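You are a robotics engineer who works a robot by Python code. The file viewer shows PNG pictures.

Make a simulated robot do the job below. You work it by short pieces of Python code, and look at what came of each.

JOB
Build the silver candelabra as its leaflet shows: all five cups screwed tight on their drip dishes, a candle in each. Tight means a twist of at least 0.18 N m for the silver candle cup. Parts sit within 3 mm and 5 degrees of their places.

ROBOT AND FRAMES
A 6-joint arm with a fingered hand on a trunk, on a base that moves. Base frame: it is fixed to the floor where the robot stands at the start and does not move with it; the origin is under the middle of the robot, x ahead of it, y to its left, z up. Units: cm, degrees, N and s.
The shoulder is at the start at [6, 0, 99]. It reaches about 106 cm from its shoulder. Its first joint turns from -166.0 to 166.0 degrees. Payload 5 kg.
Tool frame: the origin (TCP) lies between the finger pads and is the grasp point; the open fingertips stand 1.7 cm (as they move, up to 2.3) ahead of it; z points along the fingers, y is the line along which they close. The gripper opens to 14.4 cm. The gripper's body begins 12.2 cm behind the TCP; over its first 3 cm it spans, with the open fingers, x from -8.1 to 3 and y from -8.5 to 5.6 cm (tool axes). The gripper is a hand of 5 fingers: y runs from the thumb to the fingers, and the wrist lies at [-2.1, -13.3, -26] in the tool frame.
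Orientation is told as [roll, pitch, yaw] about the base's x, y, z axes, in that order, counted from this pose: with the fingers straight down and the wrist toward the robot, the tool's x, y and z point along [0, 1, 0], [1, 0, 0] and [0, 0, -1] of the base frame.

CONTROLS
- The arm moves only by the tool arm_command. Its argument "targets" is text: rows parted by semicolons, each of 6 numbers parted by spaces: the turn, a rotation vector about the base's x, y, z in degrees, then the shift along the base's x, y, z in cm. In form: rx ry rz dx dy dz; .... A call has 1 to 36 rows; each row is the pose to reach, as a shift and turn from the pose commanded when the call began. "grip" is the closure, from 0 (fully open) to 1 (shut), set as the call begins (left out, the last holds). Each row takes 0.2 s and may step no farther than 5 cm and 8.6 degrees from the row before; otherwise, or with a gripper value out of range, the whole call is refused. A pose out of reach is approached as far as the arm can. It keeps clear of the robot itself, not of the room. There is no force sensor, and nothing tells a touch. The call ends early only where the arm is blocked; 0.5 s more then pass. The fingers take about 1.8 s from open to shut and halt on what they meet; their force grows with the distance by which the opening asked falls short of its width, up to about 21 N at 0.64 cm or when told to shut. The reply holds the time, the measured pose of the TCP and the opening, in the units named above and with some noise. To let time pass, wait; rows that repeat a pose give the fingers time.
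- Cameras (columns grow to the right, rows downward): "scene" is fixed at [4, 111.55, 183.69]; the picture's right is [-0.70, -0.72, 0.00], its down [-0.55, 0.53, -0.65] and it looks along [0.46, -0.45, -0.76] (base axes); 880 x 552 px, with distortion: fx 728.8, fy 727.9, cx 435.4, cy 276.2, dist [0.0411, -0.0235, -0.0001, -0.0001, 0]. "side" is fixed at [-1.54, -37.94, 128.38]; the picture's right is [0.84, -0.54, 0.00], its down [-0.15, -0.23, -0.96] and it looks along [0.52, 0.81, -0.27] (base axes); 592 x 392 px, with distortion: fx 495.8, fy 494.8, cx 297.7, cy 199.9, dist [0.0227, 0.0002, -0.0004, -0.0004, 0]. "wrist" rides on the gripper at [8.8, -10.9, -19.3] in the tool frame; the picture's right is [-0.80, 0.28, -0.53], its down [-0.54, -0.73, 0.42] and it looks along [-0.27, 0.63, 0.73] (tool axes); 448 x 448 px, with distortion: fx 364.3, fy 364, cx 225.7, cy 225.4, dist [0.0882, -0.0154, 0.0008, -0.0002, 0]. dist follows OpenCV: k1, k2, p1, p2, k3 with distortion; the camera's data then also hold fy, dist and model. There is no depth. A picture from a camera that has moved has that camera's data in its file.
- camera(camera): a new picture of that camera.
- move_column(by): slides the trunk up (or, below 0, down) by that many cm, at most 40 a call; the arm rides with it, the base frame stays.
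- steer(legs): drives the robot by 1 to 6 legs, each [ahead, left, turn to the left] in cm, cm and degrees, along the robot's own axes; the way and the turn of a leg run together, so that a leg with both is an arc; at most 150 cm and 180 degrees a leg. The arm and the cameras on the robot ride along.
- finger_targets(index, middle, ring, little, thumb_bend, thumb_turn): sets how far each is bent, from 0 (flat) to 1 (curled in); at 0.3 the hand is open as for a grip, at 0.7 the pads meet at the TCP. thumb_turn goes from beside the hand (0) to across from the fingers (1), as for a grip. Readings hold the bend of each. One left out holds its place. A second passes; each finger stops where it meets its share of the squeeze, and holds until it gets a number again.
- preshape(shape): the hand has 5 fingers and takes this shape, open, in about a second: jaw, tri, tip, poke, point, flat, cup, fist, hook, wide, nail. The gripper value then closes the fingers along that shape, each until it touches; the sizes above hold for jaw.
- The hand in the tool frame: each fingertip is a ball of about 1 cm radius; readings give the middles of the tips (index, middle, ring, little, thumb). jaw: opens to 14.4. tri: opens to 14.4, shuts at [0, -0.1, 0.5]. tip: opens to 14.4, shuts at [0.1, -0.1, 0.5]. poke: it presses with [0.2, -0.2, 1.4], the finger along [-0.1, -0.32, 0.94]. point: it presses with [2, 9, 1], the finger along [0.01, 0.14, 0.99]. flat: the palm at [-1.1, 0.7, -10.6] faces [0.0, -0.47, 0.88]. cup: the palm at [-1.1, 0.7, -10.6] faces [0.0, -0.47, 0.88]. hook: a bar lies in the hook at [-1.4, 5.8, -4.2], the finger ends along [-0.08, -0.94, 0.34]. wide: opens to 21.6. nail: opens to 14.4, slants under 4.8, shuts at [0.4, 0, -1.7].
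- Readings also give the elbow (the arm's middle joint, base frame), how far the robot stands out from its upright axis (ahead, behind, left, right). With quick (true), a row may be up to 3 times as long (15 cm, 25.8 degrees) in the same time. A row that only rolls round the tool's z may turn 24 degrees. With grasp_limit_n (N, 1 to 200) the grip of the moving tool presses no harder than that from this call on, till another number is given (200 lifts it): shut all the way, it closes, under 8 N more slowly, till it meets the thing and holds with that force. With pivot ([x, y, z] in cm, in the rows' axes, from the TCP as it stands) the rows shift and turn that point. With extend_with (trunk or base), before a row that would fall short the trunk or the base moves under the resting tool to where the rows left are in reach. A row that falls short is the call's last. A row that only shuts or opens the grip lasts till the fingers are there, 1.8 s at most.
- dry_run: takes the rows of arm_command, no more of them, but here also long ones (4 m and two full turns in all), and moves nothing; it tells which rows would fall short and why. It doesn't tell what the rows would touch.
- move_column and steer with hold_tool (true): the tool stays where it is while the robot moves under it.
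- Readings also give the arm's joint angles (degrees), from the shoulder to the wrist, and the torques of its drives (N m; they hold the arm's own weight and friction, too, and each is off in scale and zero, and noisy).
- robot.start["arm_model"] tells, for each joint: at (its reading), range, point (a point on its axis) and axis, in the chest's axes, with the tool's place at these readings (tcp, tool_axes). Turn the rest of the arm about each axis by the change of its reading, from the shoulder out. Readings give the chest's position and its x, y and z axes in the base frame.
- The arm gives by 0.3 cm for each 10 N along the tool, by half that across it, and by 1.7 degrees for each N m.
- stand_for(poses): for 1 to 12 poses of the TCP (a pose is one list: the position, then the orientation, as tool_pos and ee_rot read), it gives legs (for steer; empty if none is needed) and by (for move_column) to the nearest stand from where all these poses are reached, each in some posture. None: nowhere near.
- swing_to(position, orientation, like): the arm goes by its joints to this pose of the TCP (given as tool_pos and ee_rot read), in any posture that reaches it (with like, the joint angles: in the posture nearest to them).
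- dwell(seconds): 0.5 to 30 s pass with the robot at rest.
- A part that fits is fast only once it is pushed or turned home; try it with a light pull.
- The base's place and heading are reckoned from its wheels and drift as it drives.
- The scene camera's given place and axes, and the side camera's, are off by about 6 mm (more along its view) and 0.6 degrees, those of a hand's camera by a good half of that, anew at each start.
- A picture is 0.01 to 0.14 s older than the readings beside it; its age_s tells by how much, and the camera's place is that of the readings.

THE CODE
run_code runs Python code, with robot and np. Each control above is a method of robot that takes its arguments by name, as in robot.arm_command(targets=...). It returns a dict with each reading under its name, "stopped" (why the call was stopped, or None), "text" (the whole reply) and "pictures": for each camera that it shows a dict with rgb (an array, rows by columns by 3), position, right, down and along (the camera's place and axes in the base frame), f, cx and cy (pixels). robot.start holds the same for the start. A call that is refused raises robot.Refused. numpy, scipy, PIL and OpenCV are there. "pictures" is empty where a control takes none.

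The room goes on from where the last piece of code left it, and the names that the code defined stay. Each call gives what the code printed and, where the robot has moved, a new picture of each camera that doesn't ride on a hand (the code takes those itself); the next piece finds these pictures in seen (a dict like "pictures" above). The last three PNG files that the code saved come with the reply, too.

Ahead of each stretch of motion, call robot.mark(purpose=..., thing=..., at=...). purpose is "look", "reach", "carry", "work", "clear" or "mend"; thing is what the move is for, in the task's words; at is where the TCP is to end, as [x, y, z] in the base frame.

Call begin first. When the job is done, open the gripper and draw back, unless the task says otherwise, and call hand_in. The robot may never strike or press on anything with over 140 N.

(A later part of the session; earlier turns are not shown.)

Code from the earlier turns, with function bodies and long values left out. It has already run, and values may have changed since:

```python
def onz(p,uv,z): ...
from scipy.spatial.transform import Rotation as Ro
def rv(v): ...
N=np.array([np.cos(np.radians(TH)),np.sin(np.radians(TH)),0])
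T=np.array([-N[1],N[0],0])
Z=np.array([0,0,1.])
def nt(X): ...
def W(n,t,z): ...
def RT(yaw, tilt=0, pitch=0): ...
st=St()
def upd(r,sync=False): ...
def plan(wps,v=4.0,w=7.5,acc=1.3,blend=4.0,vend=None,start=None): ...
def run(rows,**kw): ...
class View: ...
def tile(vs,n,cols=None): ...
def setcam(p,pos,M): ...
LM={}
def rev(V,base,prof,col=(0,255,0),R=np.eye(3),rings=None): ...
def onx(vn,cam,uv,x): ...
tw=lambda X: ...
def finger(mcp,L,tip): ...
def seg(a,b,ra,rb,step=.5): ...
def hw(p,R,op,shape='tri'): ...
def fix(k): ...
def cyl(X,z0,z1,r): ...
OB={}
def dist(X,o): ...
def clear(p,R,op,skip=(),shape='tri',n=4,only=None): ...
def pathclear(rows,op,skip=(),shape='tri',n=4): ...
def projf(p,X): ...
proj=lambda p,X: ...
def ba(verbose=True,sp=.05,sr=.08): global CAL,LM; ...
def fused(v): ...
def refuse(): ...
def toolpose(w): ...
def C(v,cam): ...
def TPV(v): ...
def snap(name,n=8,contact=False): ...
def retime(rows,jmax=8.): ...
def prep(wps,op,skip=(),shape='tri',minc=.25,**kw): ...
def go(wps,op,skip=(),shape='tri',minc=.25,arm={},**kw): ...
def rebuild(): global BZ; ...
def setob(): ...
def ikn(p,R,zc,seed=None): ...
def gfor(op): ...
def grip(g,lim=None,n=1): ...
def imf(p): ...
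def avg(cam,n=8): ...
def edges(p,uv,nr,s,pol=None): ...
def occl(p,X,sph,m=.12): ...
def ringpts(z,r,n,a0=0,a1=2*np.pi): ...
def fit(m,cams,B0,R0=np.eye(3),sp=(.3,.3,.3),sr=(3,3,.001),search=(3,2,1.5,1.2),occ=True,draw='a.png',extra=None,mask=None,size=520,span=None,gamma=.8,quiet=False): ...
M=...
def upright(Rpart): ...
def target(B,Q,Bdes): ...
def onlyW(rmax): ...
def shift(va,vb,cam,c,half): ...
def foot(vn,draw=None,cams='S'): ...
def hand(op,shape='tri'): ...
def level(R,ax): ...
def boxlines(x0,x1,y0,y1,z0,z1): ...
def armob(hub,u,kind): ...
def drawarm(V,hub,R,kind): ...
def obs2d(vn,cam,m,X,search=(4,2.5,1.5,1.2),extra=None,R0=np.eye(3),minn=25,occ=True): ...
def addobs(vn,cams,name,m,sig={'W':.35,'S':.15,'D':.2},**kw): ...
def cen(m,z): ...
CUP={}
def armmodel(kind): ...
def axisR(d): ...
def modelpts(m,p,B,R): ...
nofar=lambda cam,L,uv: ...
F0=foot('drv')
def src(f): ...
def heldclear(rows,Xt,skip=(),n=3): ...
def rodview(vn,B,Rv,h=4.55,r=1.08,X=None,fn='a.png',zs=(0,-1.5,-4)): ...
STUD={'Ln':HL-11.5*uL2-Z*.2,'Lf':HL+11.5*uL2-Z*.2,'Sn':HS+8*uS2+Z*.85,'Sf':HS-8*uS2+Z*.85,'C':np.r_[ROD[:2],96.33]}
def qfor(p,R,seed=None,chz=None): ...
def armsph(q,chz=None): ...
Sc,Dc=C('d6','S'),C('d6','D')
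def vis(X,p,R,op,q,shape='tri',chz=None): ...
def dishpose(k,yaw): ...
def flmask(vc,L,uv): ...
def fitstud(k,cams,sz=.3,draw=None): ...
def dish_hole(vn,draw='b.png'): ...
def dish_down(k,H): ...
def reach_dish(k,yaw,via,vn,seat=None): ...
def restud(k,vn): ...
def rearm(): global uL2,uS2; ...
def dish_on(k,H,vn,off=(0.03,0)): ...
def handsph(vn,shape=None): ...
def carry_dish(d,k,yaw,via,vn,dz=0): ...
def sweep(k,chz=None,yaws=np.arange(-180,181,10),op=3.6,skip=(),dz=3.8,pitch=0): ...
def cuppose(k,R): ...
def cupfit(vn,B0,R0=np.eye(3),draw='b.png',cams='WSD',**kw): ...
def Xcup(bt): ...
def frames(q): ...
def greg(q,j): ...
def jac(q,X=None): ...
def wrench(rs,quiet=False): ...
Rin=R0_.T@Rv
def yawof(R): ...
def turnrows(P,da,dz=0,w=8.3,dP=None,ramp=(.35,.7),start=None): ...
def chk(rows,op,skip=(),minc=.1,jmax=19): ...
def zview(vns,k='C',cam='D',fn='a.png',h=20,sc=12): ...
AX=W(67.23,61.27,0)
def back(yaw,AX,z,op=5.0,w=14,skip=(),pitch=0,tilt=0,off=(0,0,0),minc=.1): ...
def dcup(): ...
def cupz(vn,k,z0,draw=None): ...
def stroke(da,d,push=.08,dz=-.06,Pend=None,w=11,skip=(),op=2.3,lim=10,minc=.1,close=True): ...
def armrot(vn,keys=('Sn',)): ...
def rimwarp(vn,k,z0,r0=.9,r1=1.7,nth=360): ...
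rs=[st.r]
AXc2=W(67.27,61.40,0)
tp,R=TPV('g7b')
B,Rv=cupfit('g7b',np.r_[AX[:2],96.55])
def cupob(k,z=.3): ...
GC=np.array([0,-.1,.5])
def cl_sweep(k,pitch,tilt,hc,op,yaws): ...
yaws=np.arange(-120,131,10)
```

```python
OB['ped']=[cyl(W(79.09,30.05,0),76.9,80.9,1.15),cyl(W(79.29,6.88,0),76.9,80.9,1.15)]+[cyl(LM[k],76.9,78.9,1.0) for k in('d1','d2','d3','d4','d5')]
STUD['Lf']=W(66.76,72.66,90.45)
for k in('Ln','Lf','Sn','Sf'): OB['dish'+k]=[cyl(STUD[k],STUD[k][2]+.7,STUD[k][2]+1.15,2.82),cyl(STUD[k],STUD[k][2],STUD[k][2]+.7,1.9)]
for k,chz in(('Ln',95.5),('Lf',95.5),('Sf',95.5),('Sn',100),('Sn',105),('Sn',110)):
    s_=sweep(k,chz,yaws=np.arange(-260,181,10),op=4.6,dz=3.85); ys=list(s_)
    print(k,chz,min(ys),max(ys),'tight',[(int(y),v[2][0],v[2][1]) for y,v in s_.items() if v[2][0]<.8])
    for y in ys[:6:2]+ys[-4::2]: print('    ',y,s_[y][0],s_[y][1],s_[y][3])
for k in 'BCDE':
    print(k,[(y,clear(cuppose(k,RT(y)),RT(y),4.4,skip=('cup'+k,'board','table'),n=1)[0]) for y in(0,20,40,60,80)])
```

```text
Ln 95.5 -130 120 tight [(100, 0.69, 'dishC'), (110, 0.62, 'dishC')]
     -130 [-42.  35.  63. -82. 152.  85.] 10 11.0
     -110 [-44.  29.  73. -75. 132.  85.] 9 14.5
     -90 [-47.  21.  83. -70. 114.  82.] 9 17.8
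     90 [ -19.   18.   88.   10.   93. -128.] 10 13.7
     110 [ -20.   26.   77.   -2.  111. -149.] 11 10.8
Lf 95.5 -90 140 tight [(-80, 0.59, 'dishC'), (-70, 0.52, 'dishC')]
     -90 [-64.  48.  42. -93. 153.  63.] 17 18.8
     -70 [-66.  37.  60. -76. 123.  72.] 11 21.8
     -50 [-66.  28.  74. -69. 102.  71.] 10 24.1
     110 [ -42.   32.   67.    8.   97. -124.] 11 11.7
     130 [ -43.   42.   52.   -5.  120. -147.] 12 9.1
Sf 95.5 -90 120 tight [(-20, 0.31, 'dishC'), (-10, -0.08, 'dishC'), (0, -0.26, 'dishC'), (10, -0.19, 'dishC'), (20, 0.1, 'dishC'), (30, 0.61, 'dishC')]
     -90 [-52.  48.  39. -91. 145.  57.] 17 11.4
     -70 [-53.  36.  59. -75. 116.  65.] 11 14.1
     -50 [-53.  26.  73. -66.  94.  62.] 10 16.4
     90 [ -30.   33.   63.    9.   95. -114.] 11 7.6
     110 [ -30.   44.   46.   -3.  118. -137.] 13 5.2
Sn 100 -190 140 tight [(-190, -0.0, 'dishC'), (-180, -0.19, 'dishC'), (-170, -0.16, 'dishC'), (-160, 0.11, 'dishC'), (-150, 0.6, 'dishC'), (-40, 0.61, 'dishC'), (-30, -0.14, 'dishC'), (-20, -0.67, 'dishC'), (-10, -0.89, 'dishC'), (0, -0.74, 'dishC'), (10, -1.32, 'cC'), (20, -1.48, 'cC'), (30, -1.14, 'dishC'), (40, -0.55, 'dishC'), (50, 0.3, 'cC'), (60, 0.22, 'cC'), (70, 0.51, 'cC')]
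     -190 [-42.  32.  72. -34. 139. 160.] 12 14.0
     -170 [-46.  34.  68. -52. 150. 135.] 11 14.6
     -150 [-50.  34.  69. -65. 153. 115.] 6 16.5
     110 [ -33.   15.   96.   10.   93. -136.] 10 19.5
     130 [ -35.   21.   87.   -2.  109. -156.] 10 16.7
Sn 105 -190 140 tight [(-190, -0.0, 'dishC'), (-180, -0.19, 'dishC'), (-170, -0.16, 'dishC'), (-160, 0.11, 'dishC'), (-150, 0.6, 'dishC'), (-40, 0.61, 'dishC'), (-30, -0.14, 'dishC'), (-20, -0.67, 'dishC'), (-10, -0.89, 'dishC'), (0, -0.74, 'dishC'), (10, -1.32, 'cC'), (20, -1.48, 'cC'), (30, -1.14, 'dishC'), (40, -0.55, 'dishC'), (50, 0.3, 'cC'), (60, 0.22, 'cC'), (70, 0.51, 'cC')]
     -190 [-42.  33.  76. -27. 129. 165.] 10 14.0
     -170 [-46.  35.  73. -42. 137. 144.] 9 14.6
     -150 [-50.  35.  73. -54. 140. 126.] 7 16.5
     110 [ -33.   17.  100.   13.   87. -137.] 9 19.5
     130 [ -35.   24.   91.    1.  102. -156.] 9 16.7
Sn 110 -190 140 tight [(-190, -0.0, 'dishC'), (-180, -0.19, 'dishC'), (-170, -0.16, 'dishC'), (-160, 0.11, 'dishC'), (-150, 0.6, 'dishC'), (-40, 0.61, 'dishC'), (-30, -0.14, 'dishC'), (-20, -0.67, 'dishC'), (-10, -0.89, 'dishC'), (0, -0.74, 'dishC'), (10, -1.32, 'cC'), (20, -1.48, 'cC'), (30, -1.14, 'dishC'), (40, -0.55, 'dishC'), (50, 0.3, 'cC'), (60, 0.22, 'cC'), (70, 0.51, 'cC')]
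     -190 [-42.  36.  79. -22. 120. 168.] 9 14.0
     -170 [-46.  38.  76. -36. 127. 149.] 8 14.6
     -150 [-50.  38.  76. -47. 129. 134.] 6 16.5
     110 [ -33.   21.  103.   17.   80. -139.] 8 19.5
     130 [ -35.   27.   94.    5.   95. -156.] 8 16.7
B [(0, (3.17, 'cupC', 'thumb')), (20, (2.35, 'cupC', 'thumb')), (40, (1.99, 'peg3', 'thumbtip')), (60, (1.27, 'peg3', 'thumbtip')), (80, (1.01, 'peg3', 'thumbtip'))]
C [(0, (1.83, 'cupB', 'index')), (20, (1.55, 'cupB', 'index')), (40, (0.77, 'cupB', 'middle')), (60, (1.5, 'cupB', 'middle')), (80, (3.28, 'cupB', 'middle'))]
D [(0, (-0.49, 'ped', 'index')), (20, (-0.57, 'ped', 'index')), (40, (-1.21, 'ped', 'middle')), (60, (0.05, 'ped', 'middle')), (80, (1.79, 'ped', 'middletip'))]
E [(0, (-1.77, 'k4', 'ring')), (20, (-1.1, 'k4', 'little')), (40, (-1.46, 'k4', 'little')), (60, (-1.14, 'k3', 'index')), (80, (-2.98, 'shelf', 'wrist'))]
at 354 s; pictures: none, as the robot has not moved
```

```python
def reach_cup(k,R,via,vn,op0=4.6,skip=(),fitit=True):
    pg=cuppose(k,R)+T*.08
    robot.mark(purpose='clear',thing='silver candle cup',at=[float(x) for x in st.pc+Z*3])
    r0=[(st.pc+Z*.05,st.Rc),(st.pc+Z*.15,st.Rc)]
    wps=[(st.pc+Z*4.2,st.Rc)]+via+[(pg+Z*8,R),(pg+Z*3,R,2.5),(pg,R,1.0)]
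    rows=plan(wps,blend=3,start=r0[-1]); rows=retime(r0+rows); chk(rows,op0,skip=skip,minc=.1,jmax=11)
    robot.mark(purpose='reach',thing='silver candle cup',at=[float(x) for x in pg])
    run(rows,grip=gfor(op0)); snap(vn); tp,R=TPV(vn)
    B,Rv=cupfit(vn,np.r_[CUP[k][:2],76.97],sr=(.01,.01,.001)); print(R.T@(B-tp)); return B
btc=np.array([0,-.08,3.45])
B=reach_cup('B',RT(35),[(W(69,45,102),RT(22))],'h1')
def dishes(vns,keys=('Ln','Lf','Sn','Sf')):
    for k in keys:
        X,Rr=fit(M['dish'],vns,STUD[k]+Z*1.13,sr=(1,1,.001),draw=None,quiet=True); print(k,nt(X),'vs',nt(STUD[k]),np.degrees(nt(Rr[:,2])[:2]))
dishes([('h1','S'),('h1','D'),('g8a','D')])
```

```text
rows 24 qmin [ -45.04   -4.07    0.     92.36  -24.26   48.1  -108.97] qmax [ 10.63  26.82   0.   104.07  29.79  65.84   5.49] maxstep 8.0 err 0.01
  clear [(0.73, 'cupB', 'thumbtip', 22), (0.79, 'cC', 'thumbtip', 0), (1.11, 'dishC', 'thumbtip', 0)]
t 361.5 stopped None ntz [72.6  18.2  80.48] err [-0.01 -0.13  0.06] rot err [0.02 0.14 0.2 ] open 4.62 bend [0.57, 0.57, 0.95, 0.96, 0.57, 1.0]
  tips [[1.26, 3.24, 0.51], [-1.15, 3.33, 0.64], [-3.49, -1.06, -7.83], [-5.15, -1.21, -8.85], [0.08, -3.43, 0.38]]
  q [10.8, 26.8, 0.0, 95.7, 29.7, 58.9, -109.2] tau [0.26, -27.99, -0.22, -17.43, 1.83, 0.98, 0.36]
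fit ntz [72.6  18.12 76.94] axis(n,t deg) [-0.  0.] yaw 0.0 sd [0.02 0.01 0.03 0.01 0.01 0.  ] bias [ 0.4   0.02 -0.1 ] npts [210, 74, 15]
[-0.14 -0.07  3.5 ]
Ln [67.57 49.87 91.72] vs [67.76 49.74 90.47] [0.54 2.63]
Lf [66.79 72.61 91.6 ] vs [66.76 72.66 90.45] [-0.22  0.82]
Sn [59.22 60.84 93.77] vs [59.21 60.77 92.66] [ 0.06 -0.3 ]
Sf [75.15 61.5  93.75] vs [75.17 61.57 92.68] [-0.7  -0.53]
at 362 s; pictures: scene, side, b.png
```

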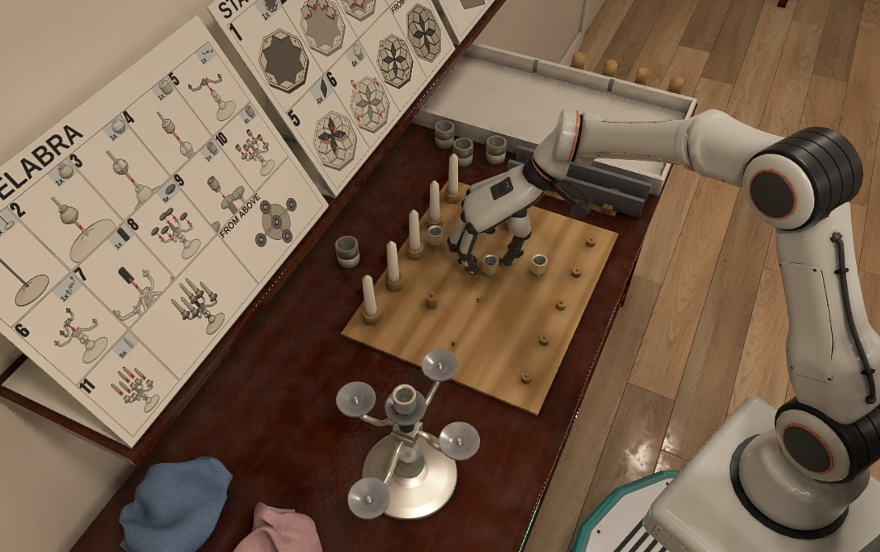

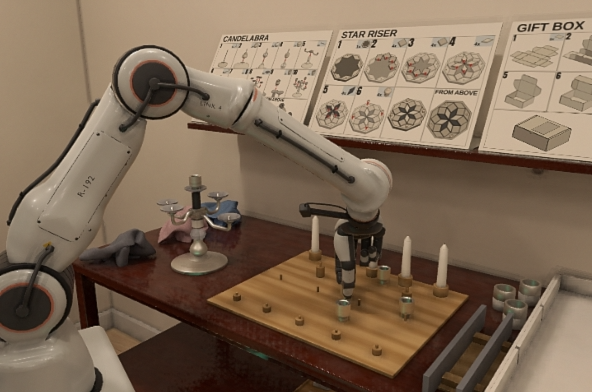

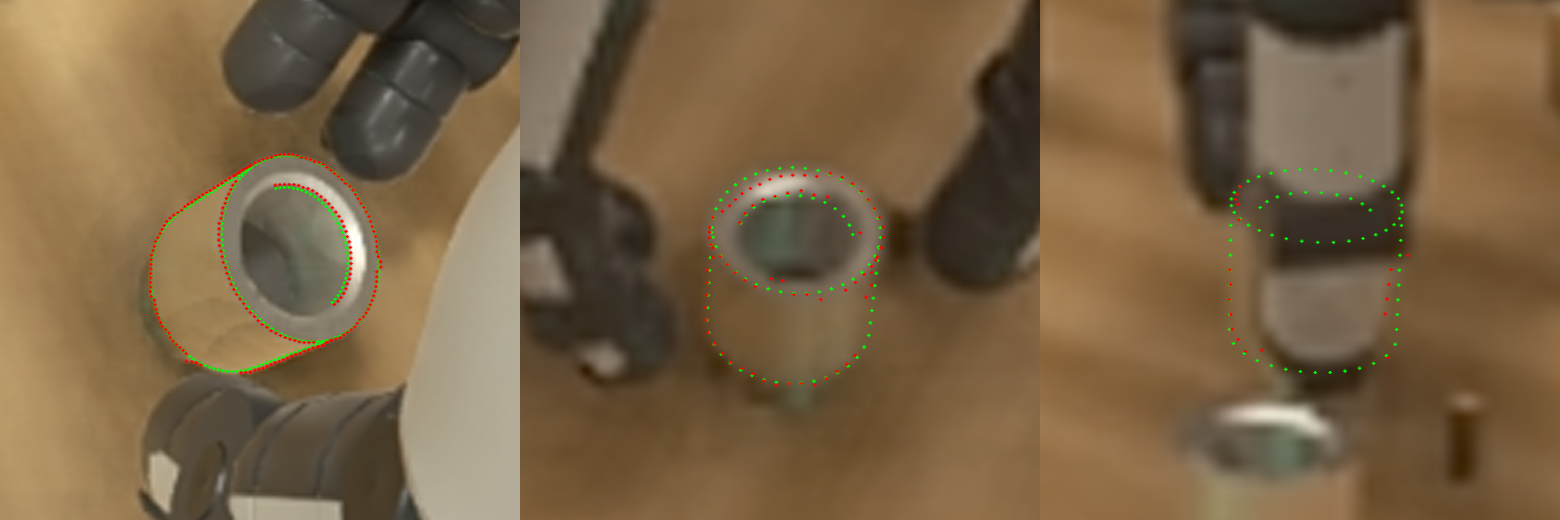

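```python
grip(1.0,12); snap('h2'); tp,R=TPV('h2')
B,Rv=cupfit('h2',B,draw=None); bt=R.T@(B-tp); print(bt,dcup())
def studshift(k,va,vb,half=(5,5)):
    X=STUD[k]+Z*.8; c=proj(Sc,X); s,cc=shift(va,vb,'S',c,half)
    X2=onz(Sc,c+s,X[2]); return nt(X2-X),cc
for k in('Ln','Lf','Sn','Sf'): print(k,studshift(k,'f1','h2'),studshift(k,'f1','h2',(16,15)))
vs=[]
for vn,c,h,sc in(('h2','S',12,16),('h2','D',10,19.2)):
    for k in ['Ln','Lf','Sn','Sf']:
        X=STUD[k]; V=View(C(vn,c),center=proj(C(vn,c),X+Z*.7),half=h,sc=sc,gamma=1); V.circ(X+Z*.3,.3); V.circ(X+Z*1.28,.22,(255,0,0)); vs.append(V)
tile(vs,'a.png',4)
```

```text
t 363.0 stopped None ntz [72.61 18.21 80.49] err [-0.01 -0.12  0.07] rot err [0.08 0.06 0.2 ] open 2.41 bend [0.65, 0.63, 0.95, 0.96, 0.62, 1.0]
  tips [[1.25, 1.91, 0.63], [-1.23, 2.25, 0.52], [-3.54, -0.94, -7.9], [-5.15, -1.21, -8.85], [0.01, -2.66, 0.42]]
  q [10.8, 26.8, 0.0, 95.7, 29.7, 58.9, -109.2] tau [0.71, -27.23, -0.04, -17.31, 1.82, 1.01, 0.28]
fit ntz [72.56 18.1  76.93] axis(n,t deg) [-0.54 -0.71] yaw 0.0 sd [0.03 0.03 0.04 0.59 0.49 0.  ] bias [0.37 0.05 0.02] npts [166, 64, 28]
[-0.14 -0.12  3.52] [ 0.01 -0.12  0.  ]
Ln (array([-0.12, -0.02,  0.  ]), 0.968) (array([-0.11, -0.02,  0.  ]), 0.984)
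Lf (array([ 0.11, -0.03,  0.  ]), 0.969) (array([ 0.08, -0.  ,  0.  ]), 0.994)
Sn (array([-0.01,  0.07,  0.  ]), 0.99) (array([-0.02,  0.1 ,  0.  ]), 0.99)
Sf (array([ 0.02, -0.1 , -0.  ]), 0.98) (array([-0.02, -0.07,  0.  ]), 0.981)
at 363 s; pictures: scene, side, a.png
```

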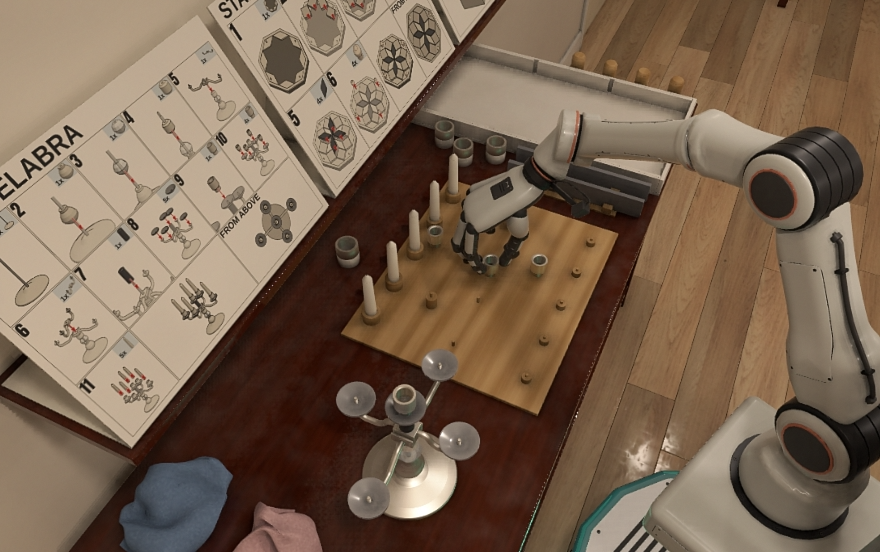

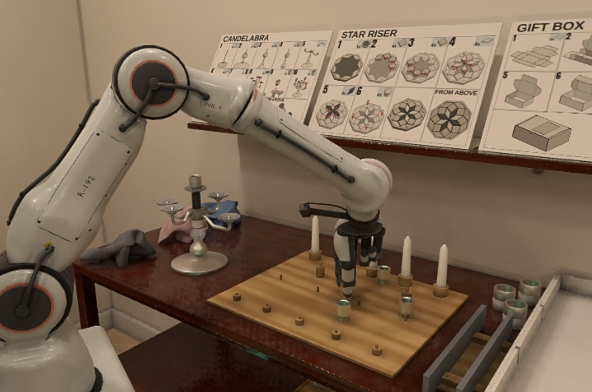

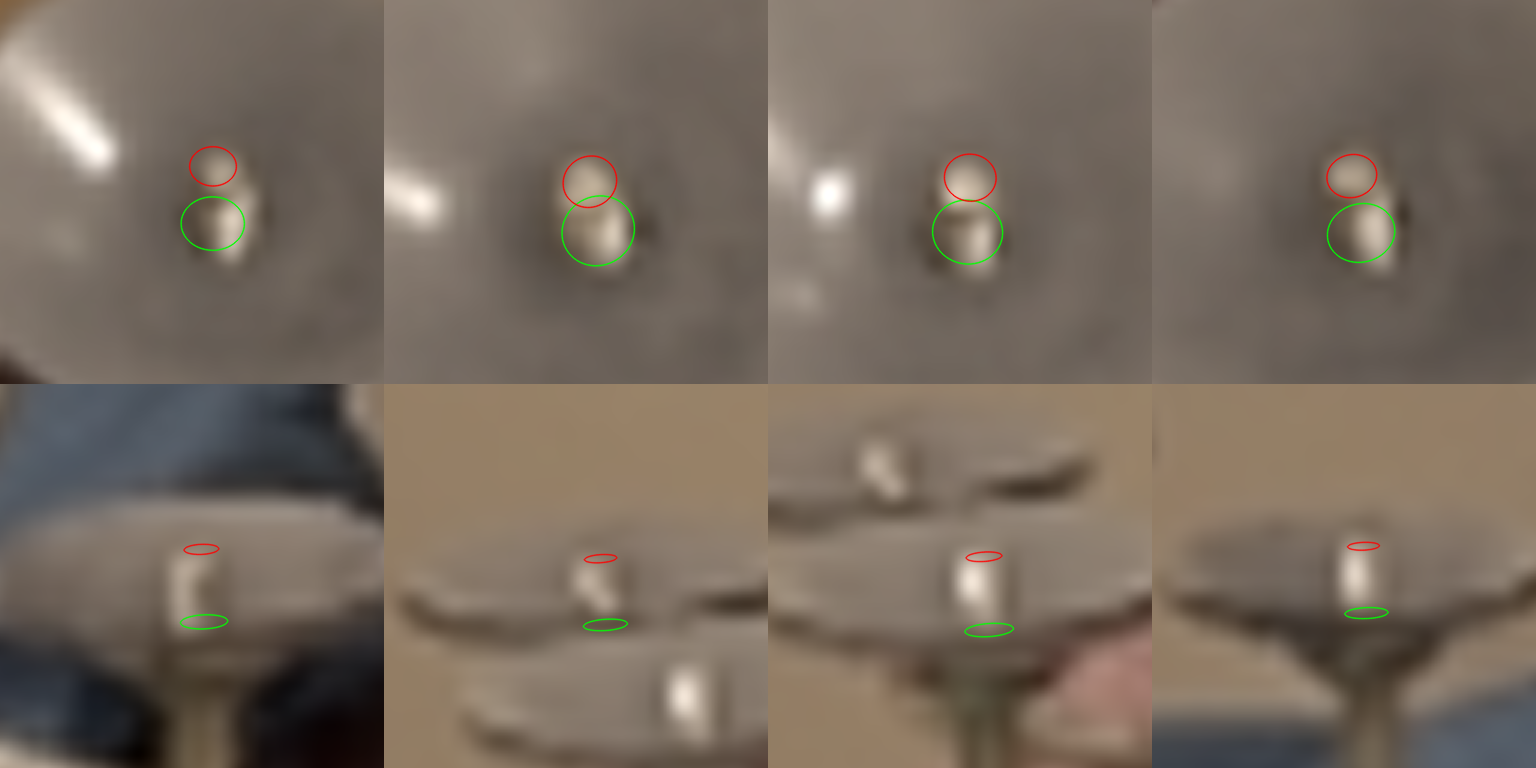

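```python
STUD.update(Ln=W(67.65,49.73,90.47),Lf=W(66.77,72.69,90.45),Sn=W(59.20,60.85,92.64),Sf=W(75.17,61.48,92.64))
def carry_cup(c,k,R1,via,vn,lift=3):
    global bt,Rin
    OB.pop('cup'+c,None)
    p1=STUD[k]+Z*1.9-R1@bt
    wps=[(st.pc+Z*lift,st.Rc,1.6)]+via+[(p1+Z*2.0,R1),(p1,R1,1.0)]
    rows,ok=prep(wps,2.2,blend=3); hc=heldclear(rows,Xcup(bt),skip=('board','table')); print(hc)
    if not ok or hc[0][0]<.3: raise RuntimeError('guard')
    robot.mark(purpose='carry',thing='silver candle cup',at=[float(x) for x in p1])
    run(rows); wrench([st.r]); return cup_meas(vn,k)
def cup_meas(vn,k):
    global bt,Rin
    snap(vn); tp,R=TPV(vn); B0=tp+R@bt
    B,Rv=cupfit(vn,B0); Bf,Rf=cupfit(vn,B,Rv,cams='SD',draw=None,sr=(.5,.5,.001))
    Bh=.5*B+.5*Bf; bt=R.T@(Bh-tp); Rin=R.T@Rv; print('bottom',nt(Bh),'rel stud',nt(Bh-STUD[k]),'in tool',bt,dcup()); return Bh,Rv
Bh,Rv=carry_cup('B','Ln',RT(72),[(W(71,28,93),RT(45)),(W(68.3,42,98.5),RT(66))],'h3')
```

```text
rows 16 qmin [ -19.09    9.86    0.     93.05   13.84   58.9  -109.79] qmax [  10.8    26.8     0.     95.74   29.7    83.54 -104.62] maxstep 3.8 err 0.01
  clear [(2.82, 'peg3', 'thumbtip', 0), (2.85, 'dishLn', 'middletip', 15), (2.88, 'dishC', 'index', 15), (2.89, 'board', 'middletip', 0)]
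  OK
[(0.69, 'L', 15), (0.75, 'dishLn', 15), (2.37, 'peg3', 0)]
t 366.8 stopped None ntz [67.66 49.85 95.95] err [ 0.11 -0.04  0.06] rot err [-0.16  0.16 -0.1 ] open 2.24 bend [0.65, 0.64, 1.0, 1.0, 0.63, 1.0]
  tips [[1.34, 1.87, 0.51], [-1.16, 2.18, 0.53], [-3.61, -0.58, -9.37], [-5.23, -0.73, -9.96], [-0.14, -2.25, 0.32]]
  q [-18.7, 10.7, 0.0, 95.2, 15.9, 79.5, -108.8] tau [1.06, -23.05, -0.05, -18.34, 2.26, 1.03, 0.25]
  dtau [ 0.41 -0.52  0.25  0.04 -0.03 -0.06] F [ 0.  -0.3  0.3] M [ 0.04 -0.02  0.05] sdFz,Mz 0.5 0.053
fit ntz [67.73 49.84 92.44] axis(n,t deg) [ 0.72 -0.67] yaw 0.0 sd [0.03 0.05 0.03 0.73 0.43 0.  ] bias [ 0.23  0.23 -0.02] npts [170, 45, 33]
fit ntz [67.62 49.81 92.43] axis(n,t deg) [ 0.78 -0.61] yaw 0.0 sd [0.04 0.05 0.04 0.52 0.48 0.  ] bias [-0.   -0.06] npts [50, 34]
bottom [67.67 49.82 92.44] rel stud [0.02 0.09 1.97] in tool [-0.09  0.03  3.53] [-0.    0.05  0.  ]
at 367 s; pictures: scene, side, b.png
```

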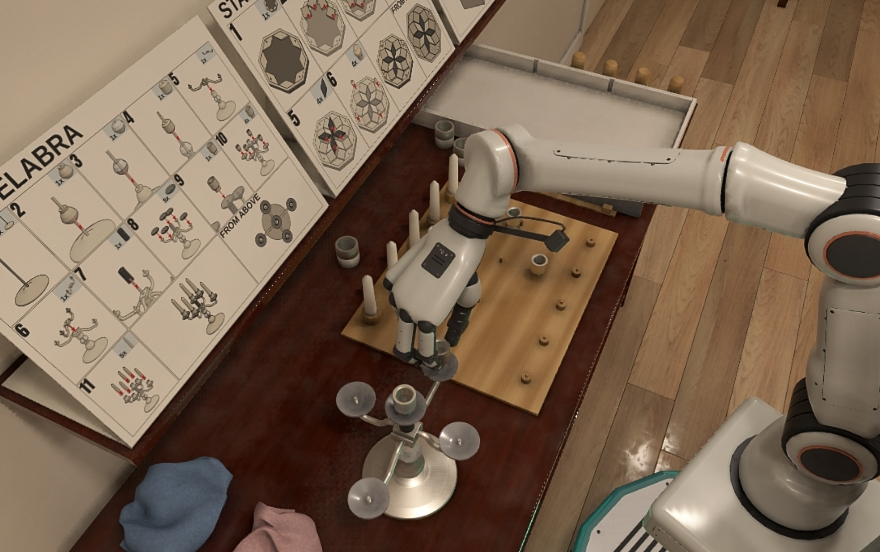

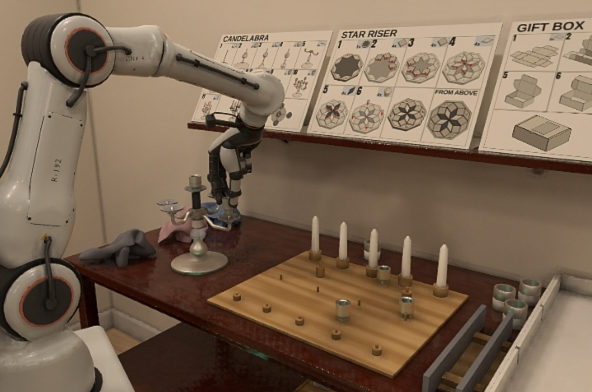

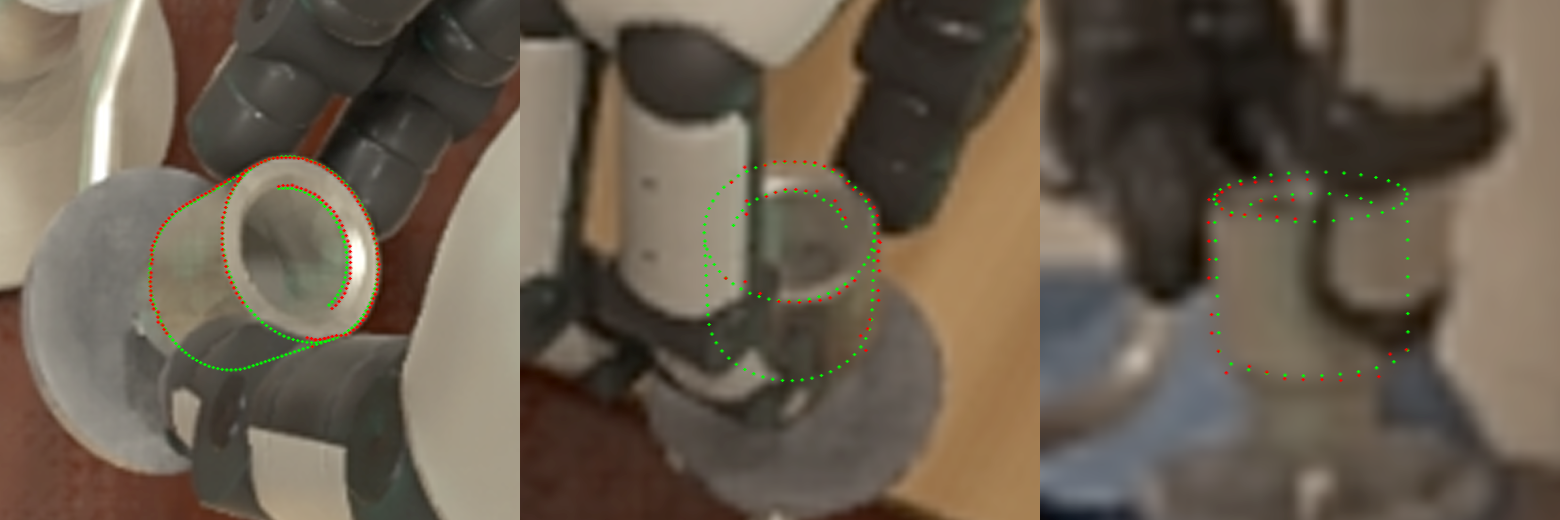

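```python
def cup_start(k,Bh,Rv,turn=-24,relax=.4,depth=1.0):
    Q=rv(Ro.from_matrix(upright(Rv)).as_rotvec(degrees=True)*.6)
    e=st.p-st.pc; e[2]=0; X=STUD[k]+relax*e
    pa,Ra=target(Bh,Q,X+Z*1.5); P=X+Z*1.5
    Pc=pa+Ra@bt
    rows=plan([(pa,Ra)],v=.3,w=1.5,acc=.5)+turnrows(Pc,turn,depth-1.5,w=6,start=(pa,Ra),ramp=(.8,))
    chk(rows,2.2); robot.mark(purpose='work',thing='silver candle cup',at=[float(x) for x in rows[-1][0]])
    run(rows); return wrench([st.r])
w_=cup_start('Ln',Bh,Rv); Bh,Rv=cup_meas('h4','Ln')
```

```text
rows 7 qmin [ -21.71    2.36    0.     95.2    15.9    56.96 -108.8 ] qmax [-18.7   10.7    0.   106.67  19.51  79.5  -79.42] maxstep 6.7 err 0.0
  clear [(1.86, 'dishLn', 'indextip', 6), (2.5, 'L', 'thumbtip', 6), (2.69, 'dishC', 'index', 1)]
t 369.4 stopped None ntz [67.75 49.7  94.9 ] err [ 0.18 -0.15 -0.02] rot err [ 0.06 -0.01 -0.1 ] open 2.28 bend [0.65, 0.65, 1.0, 1.0, 0.63, 1.0]
  tips [[1.34, 1.87, 0.51], [-1.16, 2.18, 0.53], [-3.61, -0.58, -9.37], [-5.23, -0.73, -9.96], [0.01, -2.29, 0.47]]
  q [-21.1, 2.6, 0.0, 106.4, 19.4, 57.5, -80.3] tau [1.45, -20.65, -0.07, -19.22, 1.49, 0.02, 0.22]
  dtau [ 0.84 -0.73  0.15 -0.18 -0.03 -0.09] F [-0.7 -1.4  0.9] M [ 0.03 -0.02  0.08] sdFz,Mz 0.5 0.054
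fit ntz [67.67 49.73 91.58] axis(n,t deg) [-0.06 -1.24] yaw 0.0 sd [0.03 0.04 0.03 0.61 0.4  0.  ] bias [ 0.06  0.16 -0.04] npts [182, 72, 30]
fit ntz [67.65 49.67 91.44] axis(n,t deg) [ 0.03 -1.14] yaw -0.0 sd [0.03 0.04 0.05 0.54 0.45 0.  ] bias [ 0.15 -0.03] npts [69, 34]
bottom [67.66 49.7  91.51] rel stud [ 0.01 -0.03  1.04] in tool [-0.   -0.02  3.43] [0.06 0.03 0.  ]
at 369 s; pictures: scene, side, b.png
```

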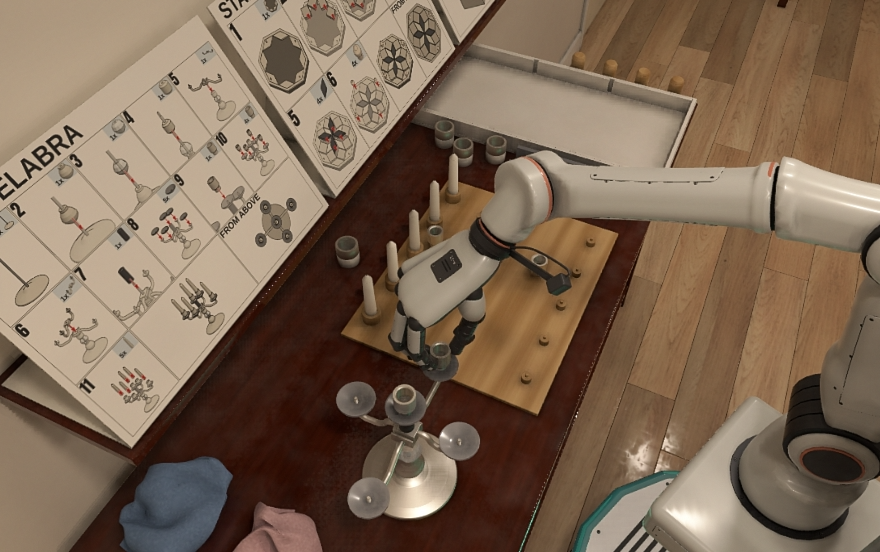

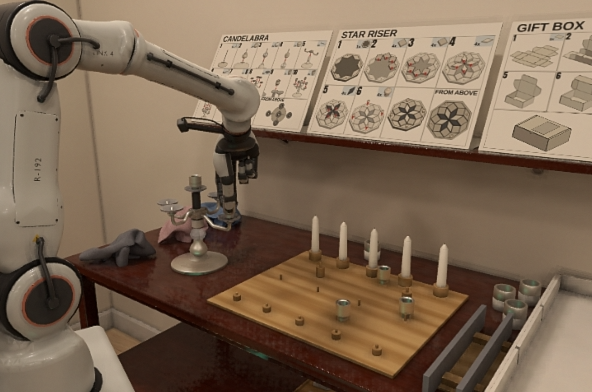

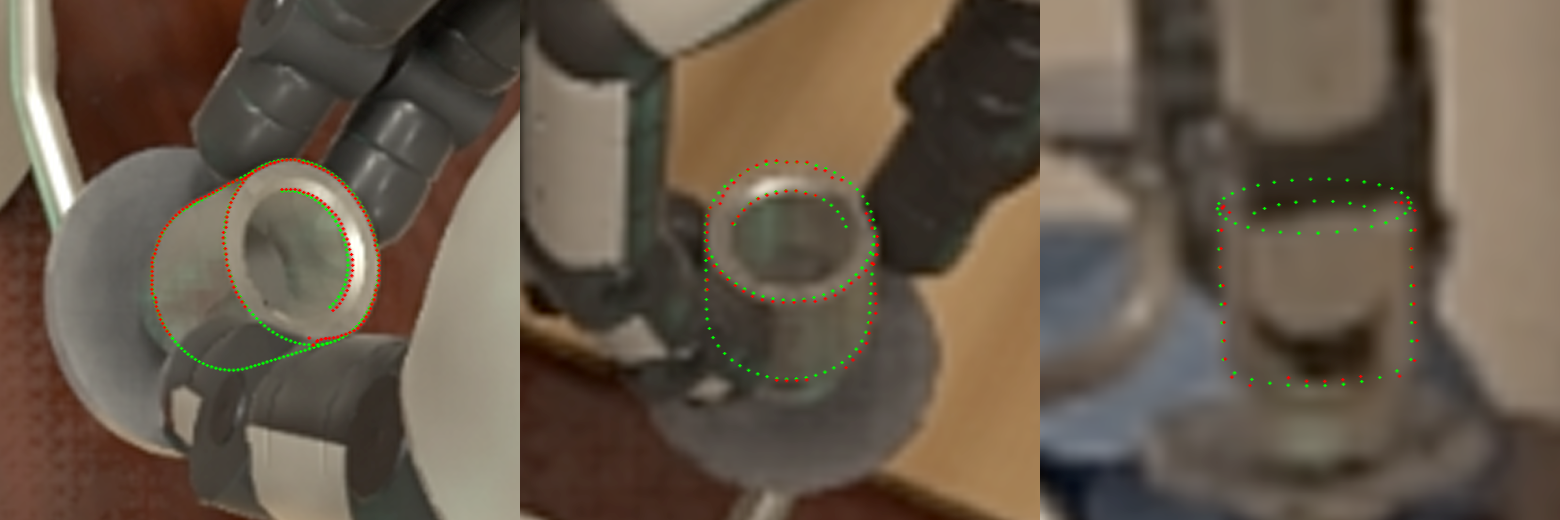

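```python
def first_stroke(k,Bh,yend,off=(0,.15),depth=.58,w=10,minc=.1):
    P=st.pc+st.Rc@np.r_[bt[:2],0]; print('pivot cmd rel',nt(P-STUD[k])); da=yend-yawof(st.Rc)
    Pe=STUD[k]+N*off[0]+T*off[1]
    rows=turnrows(P,da,0,w=w,dP=np.r_[(Pe-P)[:2],0],ramp=(.3,.65)); n=len(rows); drop=Bh[2]-STUD[k][2]-depth
    rows=[(p-Z*(drop*min(1,(i+1)/4)+abs(da)/3600*(i+1)/n),R) for i,(p,R) in enumerate(rows)]
    chk(rows,2.2,minc=minc,jmax=26); robot.mark(purpose='work',thing='silver candle cup',at=[float(x) for x in rows[-1][0]])
    try: run(rows)
    except robot.Refused as e:
        print('refused',e); return first_stroke(k,Bh,yend,off,depth,8.3,minc)
    return wrench([st.r])
first_stroke('Ln',Bh,-118); snap('h5'); cupz('h5','Ln',91.1,draw='a.png'); print(nt(foot('h5')-F0),armrot('h5',('Sn','Lf')))
```

```text
pivot cmd rel [-0.09  0.11  4.45]
rows 19 qmin [-47.39  -4.34   0.    68.82 -77.13  38.43 -80.3 ] qmax [-21.1   31.19   0.   114.61  19.4  140.45  85.29] maxstep 22.3 err 0.01
  clear [(1.36, 'dishLn', 'indextip', 16), (2.02, 'L', 'indextip', 11), (2.67, 'dishC', 'thumb', 14)]
t 373.6 stopped None ntz [67.73 49.74 94.56] err [ 0.09 -0.13  0.14] rot err [-0.34 -0.54 -0.2 ] open 2.17 bend [0.65, 0.65, 1.0, 1.0, 0.63, 1.0]
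  tips [[1.17, 1.89, 0.7], [-1.26, 1.97, 0.43], [-3.61, -0.58, -9.37], [-5.23, -0.73, -9.96], [-0.19, -2.36, 0.44]]
  q [-43.2, 30.8, 0.0, 69.0, -77.2, 139.9, 85.8] tau [2.82, -26.58, -0.02, -14.97, -2.15, -0.05, 0.42]
  dtau [ 2.26  2.19  2.09 -0.72 -0.2   0.11] F [-1.1 -4.8 -3.8] M [-0.03 -0.   -0.  ] sdFz,Mz 0.6 0.048
h5 cup bottom z 90.849 above flange 0.379 side 0.052 dish [67.46 49.91 91.6 ]
fit ntz [67.21 61.21 77.  ] axis(n,t deg) [ 0. -0.] yaw -0.0 sd [0.01 0.02 0.   0.   0.   0.  ] bias [-0.42] npts [105]
[-0.01 -0.05 -0.  ] [[ 0.    0.02]
 [ 0.08 -0.1 ]]
at 374 s; pictures: scene, side, a.png
```

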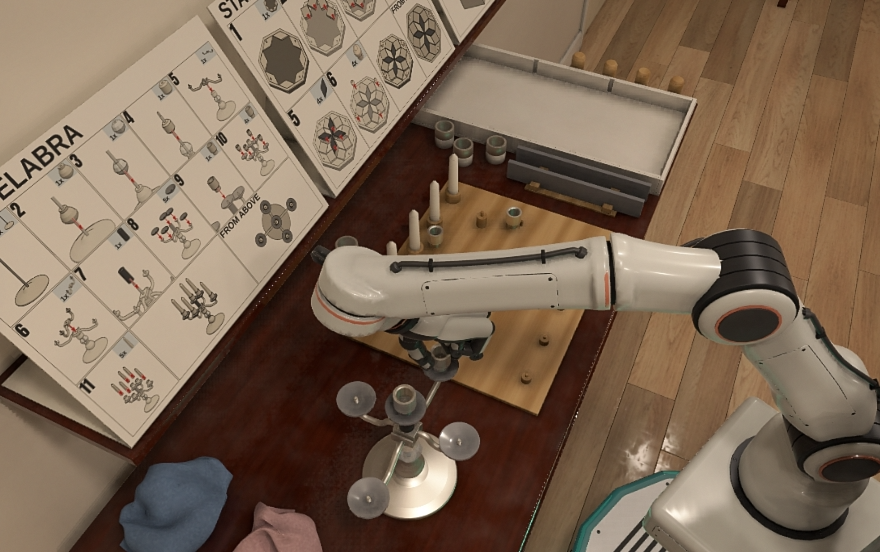

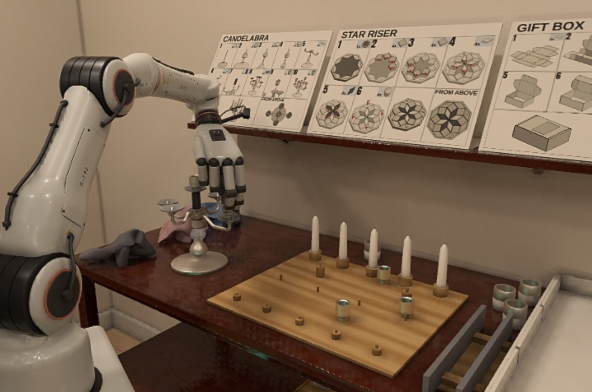

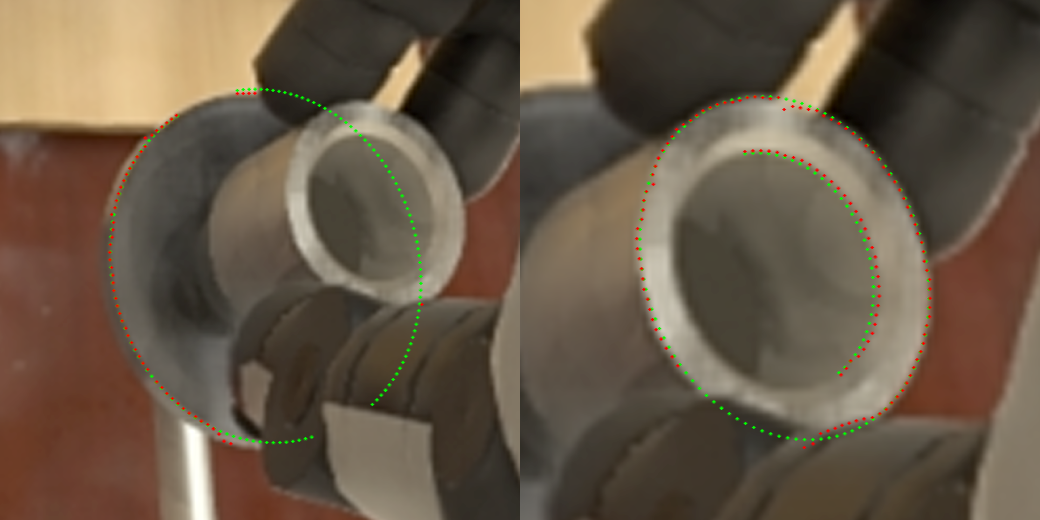

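```python
def regrip_meas(vn,k,zb):
    snap(vn); tp,R=TPV(vn)
    B,Rv=cupfit(vn,np.r_[STUD[k][:2],zb],cams='WD',sr=(1,1,.001),quiet=True); d_=R.T@(B-tp); print(vn,'cup',nt(B-STUD[k]),'in tool',d_); return B,d_
k='Ln'; AXk=STUD[k]+N*.03+T*.18; zk=STUD[k][2]+.68+3.5
back(112,AXk,zk,op=4.7); B,d_=regrip_meas('h6',k,STUD[k][2]+.66); cupz('h6',k,91.1,draw='a.png'); wrench([st.r])
```

```text
rows 21 qmin [ -47.4    -4.6     0.     68.78  -77.79   38.98 -151.1 ] qmax [-18.83  31.06   0.   114.68  20.06 140.73  85.8 ] maxstep 30.7 err 0.01
  clear [(0.57, 'dishC', 'middle', 19), (1.28, 'cC', 'middle', 19), (1.56, 'dishLn', 'indextip', 0)]
t 378.3 stopped None ntz [67.8  49.66 94.61] err [ 0.12 -0.25 -0.04] rot err [-0.11 -0.26  0.1 ] open 4.73 bend [0.57, 0.57, 0.95, 0.96, 0.57, 1.0]
  tips [[1.15, 3.26, 0.57], [-1.17, 3.37, 0.58], [-3.5, -1.05, -7.87], [-5.14, -1.19, -8.72], [-0.02, -3.49, 0.41]]
  q [-20.5, 26.0, 0.0, 76.2, -2.9, 112.9, -151.5] tau [0.31, -26.77, -0.11, -17.21, 2.09, 2.16, 0.35]
h6 cup [0.07 0.01 0.75] in tool [0.05 0.02 3.39]
h6 cup bottom z 91.136 above flange 0.666 side -0.023 dish [67.7  49.75 91.6 ]
  dtau [-0.36  0.71  0.23 -0.07  0.02  0.04] F [-0.4  0.3 -1. ] M [-0.03  0.01 -0.02] sdFz,Mz 0.5 0.056
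at 378 s; pictures: scene, side, b.png, a.png
```

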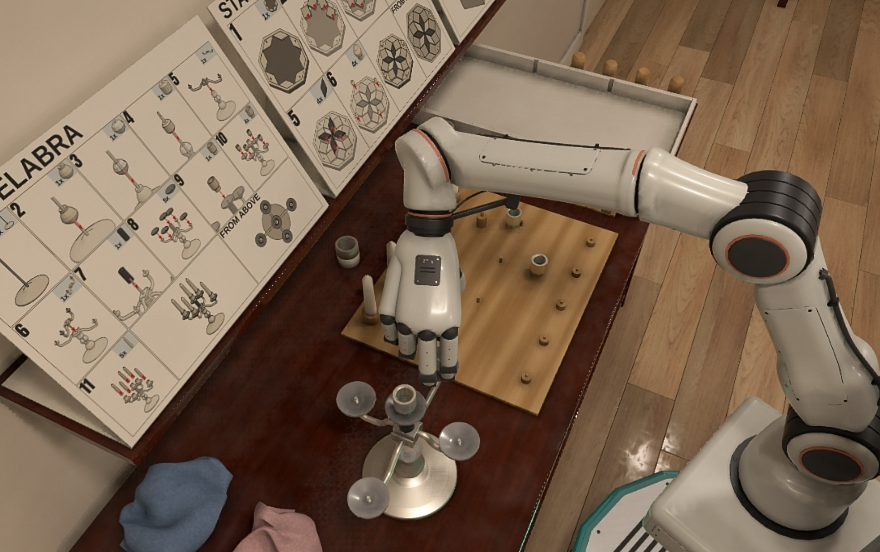

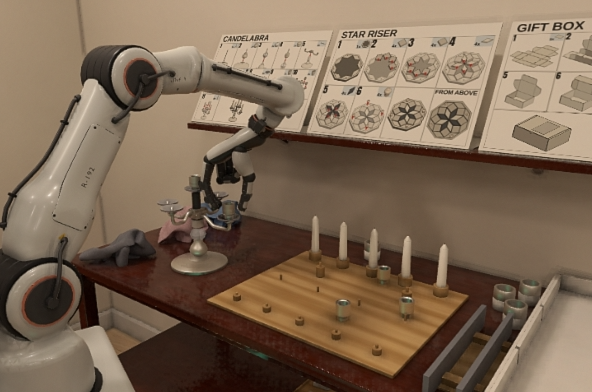

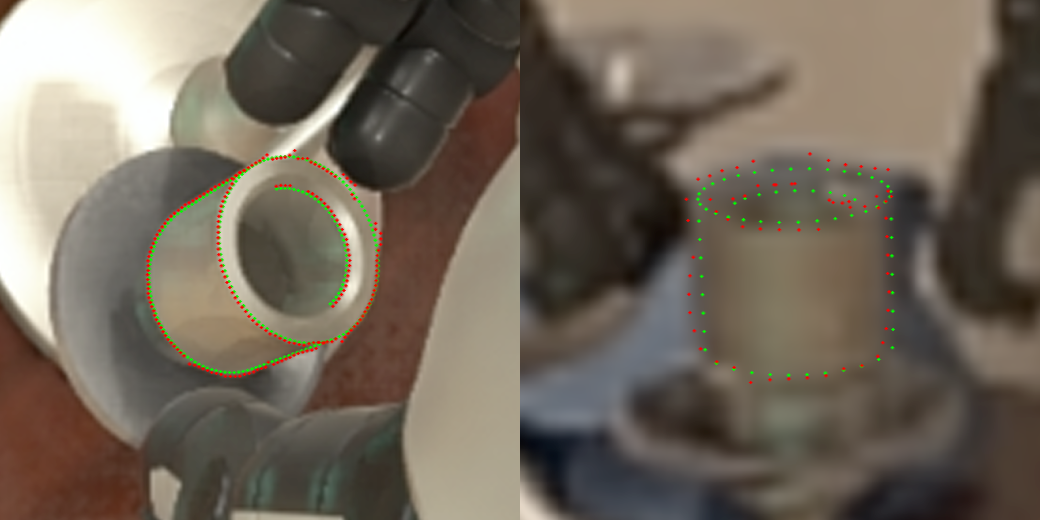

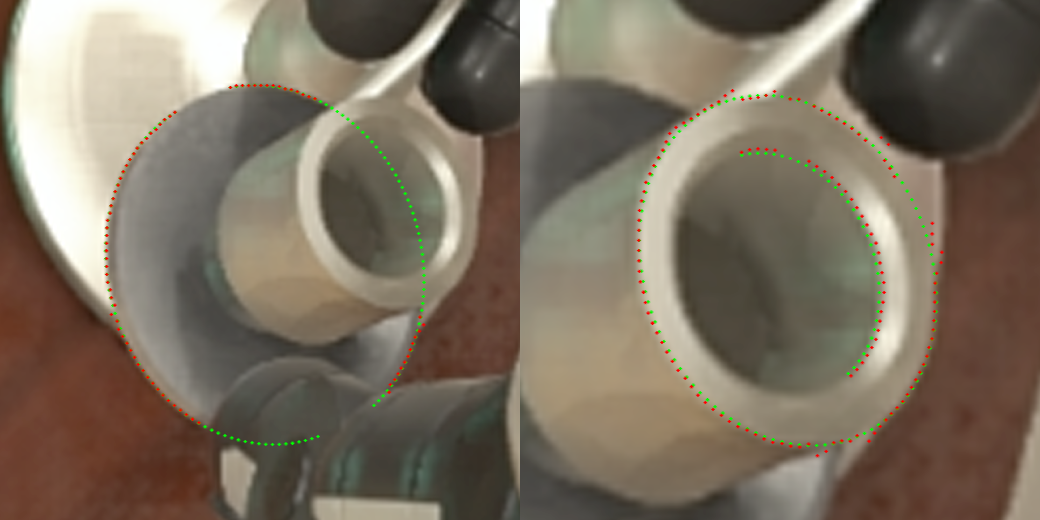

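```python
import io,contextlib
def quiet(f,*a,**k):
    b=io.StringIO()
    try:
        with contextlib.redirect_stdout(b): return f(*a,**k)
    except Exception:
        print(b.getvalue()); raise
def rundown(k,y0,y1,AXk,Pend,z0,nmax,tag,op=4.7,d=np.array([0,-.08,0]),watch=('Sn',),first_back=False,backfn=None,lim=200,push=.07):
    z=z0; da=y1-y0; ref=None
    for i in range(nmax):
        if i or first_back:
            quiet(backfn,z) if backfn else quiet(back,y0,AXk,z,op=op)
            vn='%s%db'%(tag,i); snap(vn); cupz(vn,k,z-3.5)
        robot.mark(purpose='work',thing='silver candle cup',at=[float(x) for x in np.r_[AXk[:2],z]])
        w_=quiet(stroke,da,d,push=push,dz=da/3600,Pend=Pend,lim=lim); vn='%s%da'%(tag,i); snap(vn)
        ar=armrot(vn,watch); f_=nt(quiet(foot,vn)-F0)[:2]
        print(vn,'t',st.r['time'],'F',np.round(nt(w_[:3]),1),'M',np.round(nt(w_[3:]),2),'rot err',round(yawof(st.R)-yawof(st.Rc),1),'open',st.r['opening'],'arm',ar.ravel(),'foot',f_,st.r['stopped'])
        z+=da/3600
        if w_[5]<-.14 or np.abs(ar).max()>.4 or st.r['stopped']: break
    return z
zk=rundown('Ln',112,-118,AXk,STUD['Ln']+N*.03+T*.24,zk,7,'i')
```

```text
i0a t 384.9 F [-1.  -4.1 -1.3] M [-0.06 -0.01 -0.02] rot err -0.1 open 2.22 arm [0. 0.] foot [-0.01 -0.05] None
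i1b cup bottom z 91.081 above flange 0.611 side -0.016 dish [67.71 49.82 91.6 ]
i1a t 397.3 F [-0.6 -4.2 -2.3] M [-0.03 -0.01 -0.05] rot err 0.3 open 1.97 arm [ 0.01 -0.03] foot [-0.01 -0.05] None
i2b cup bottom z 91.006 above flange 0.536 side -0.026 dish [67.74 49.82 91.6 ]
i2a t 409.4 F [-2.1 -1.9 -0.3] M [-0.02  0.    0.02] rot err 0.2 open 2.03 arm [ 0.01 -0.03] foot [-0.01 -0.05] None
i3b cup bottom z 90.948 above flange 0.478 side -0.021 dish [67.8  49.76 91.6 ]
i3a t 421.7 F [ 0.7 -0.6 -2.1] M [-0.03 -0.03 -0.06] rot err 0.1 open 2.09 arm [ 0.01 -0.03] foot [-0.01 -0.06] None
i4b cup bottom z 90.884 above flange 0.414 side -0.03 dish [67.78 49.77 91.6 ]
i4a t 433.8 F [ 2.  -3.  -2.4] M [-0.08 -0.05 -0.01] rot err 0.4 open 2.15 arm [ 0.01 -0.03] foot [-0.01 -0.06] None
i5b cup bottom z 90.827 above flange 0.357 side -0.019 dish [67.72 49.81 91.6 ]
i5a t 446.0 F [-2.  -1.2 -2.9] M [-0.03  0.01 -0.3 ] rot err 0.5 open 2.29 arm [0.01 0.03] foot [-0.01 -0.05] None
at 446 s; pictures: scene, side
```

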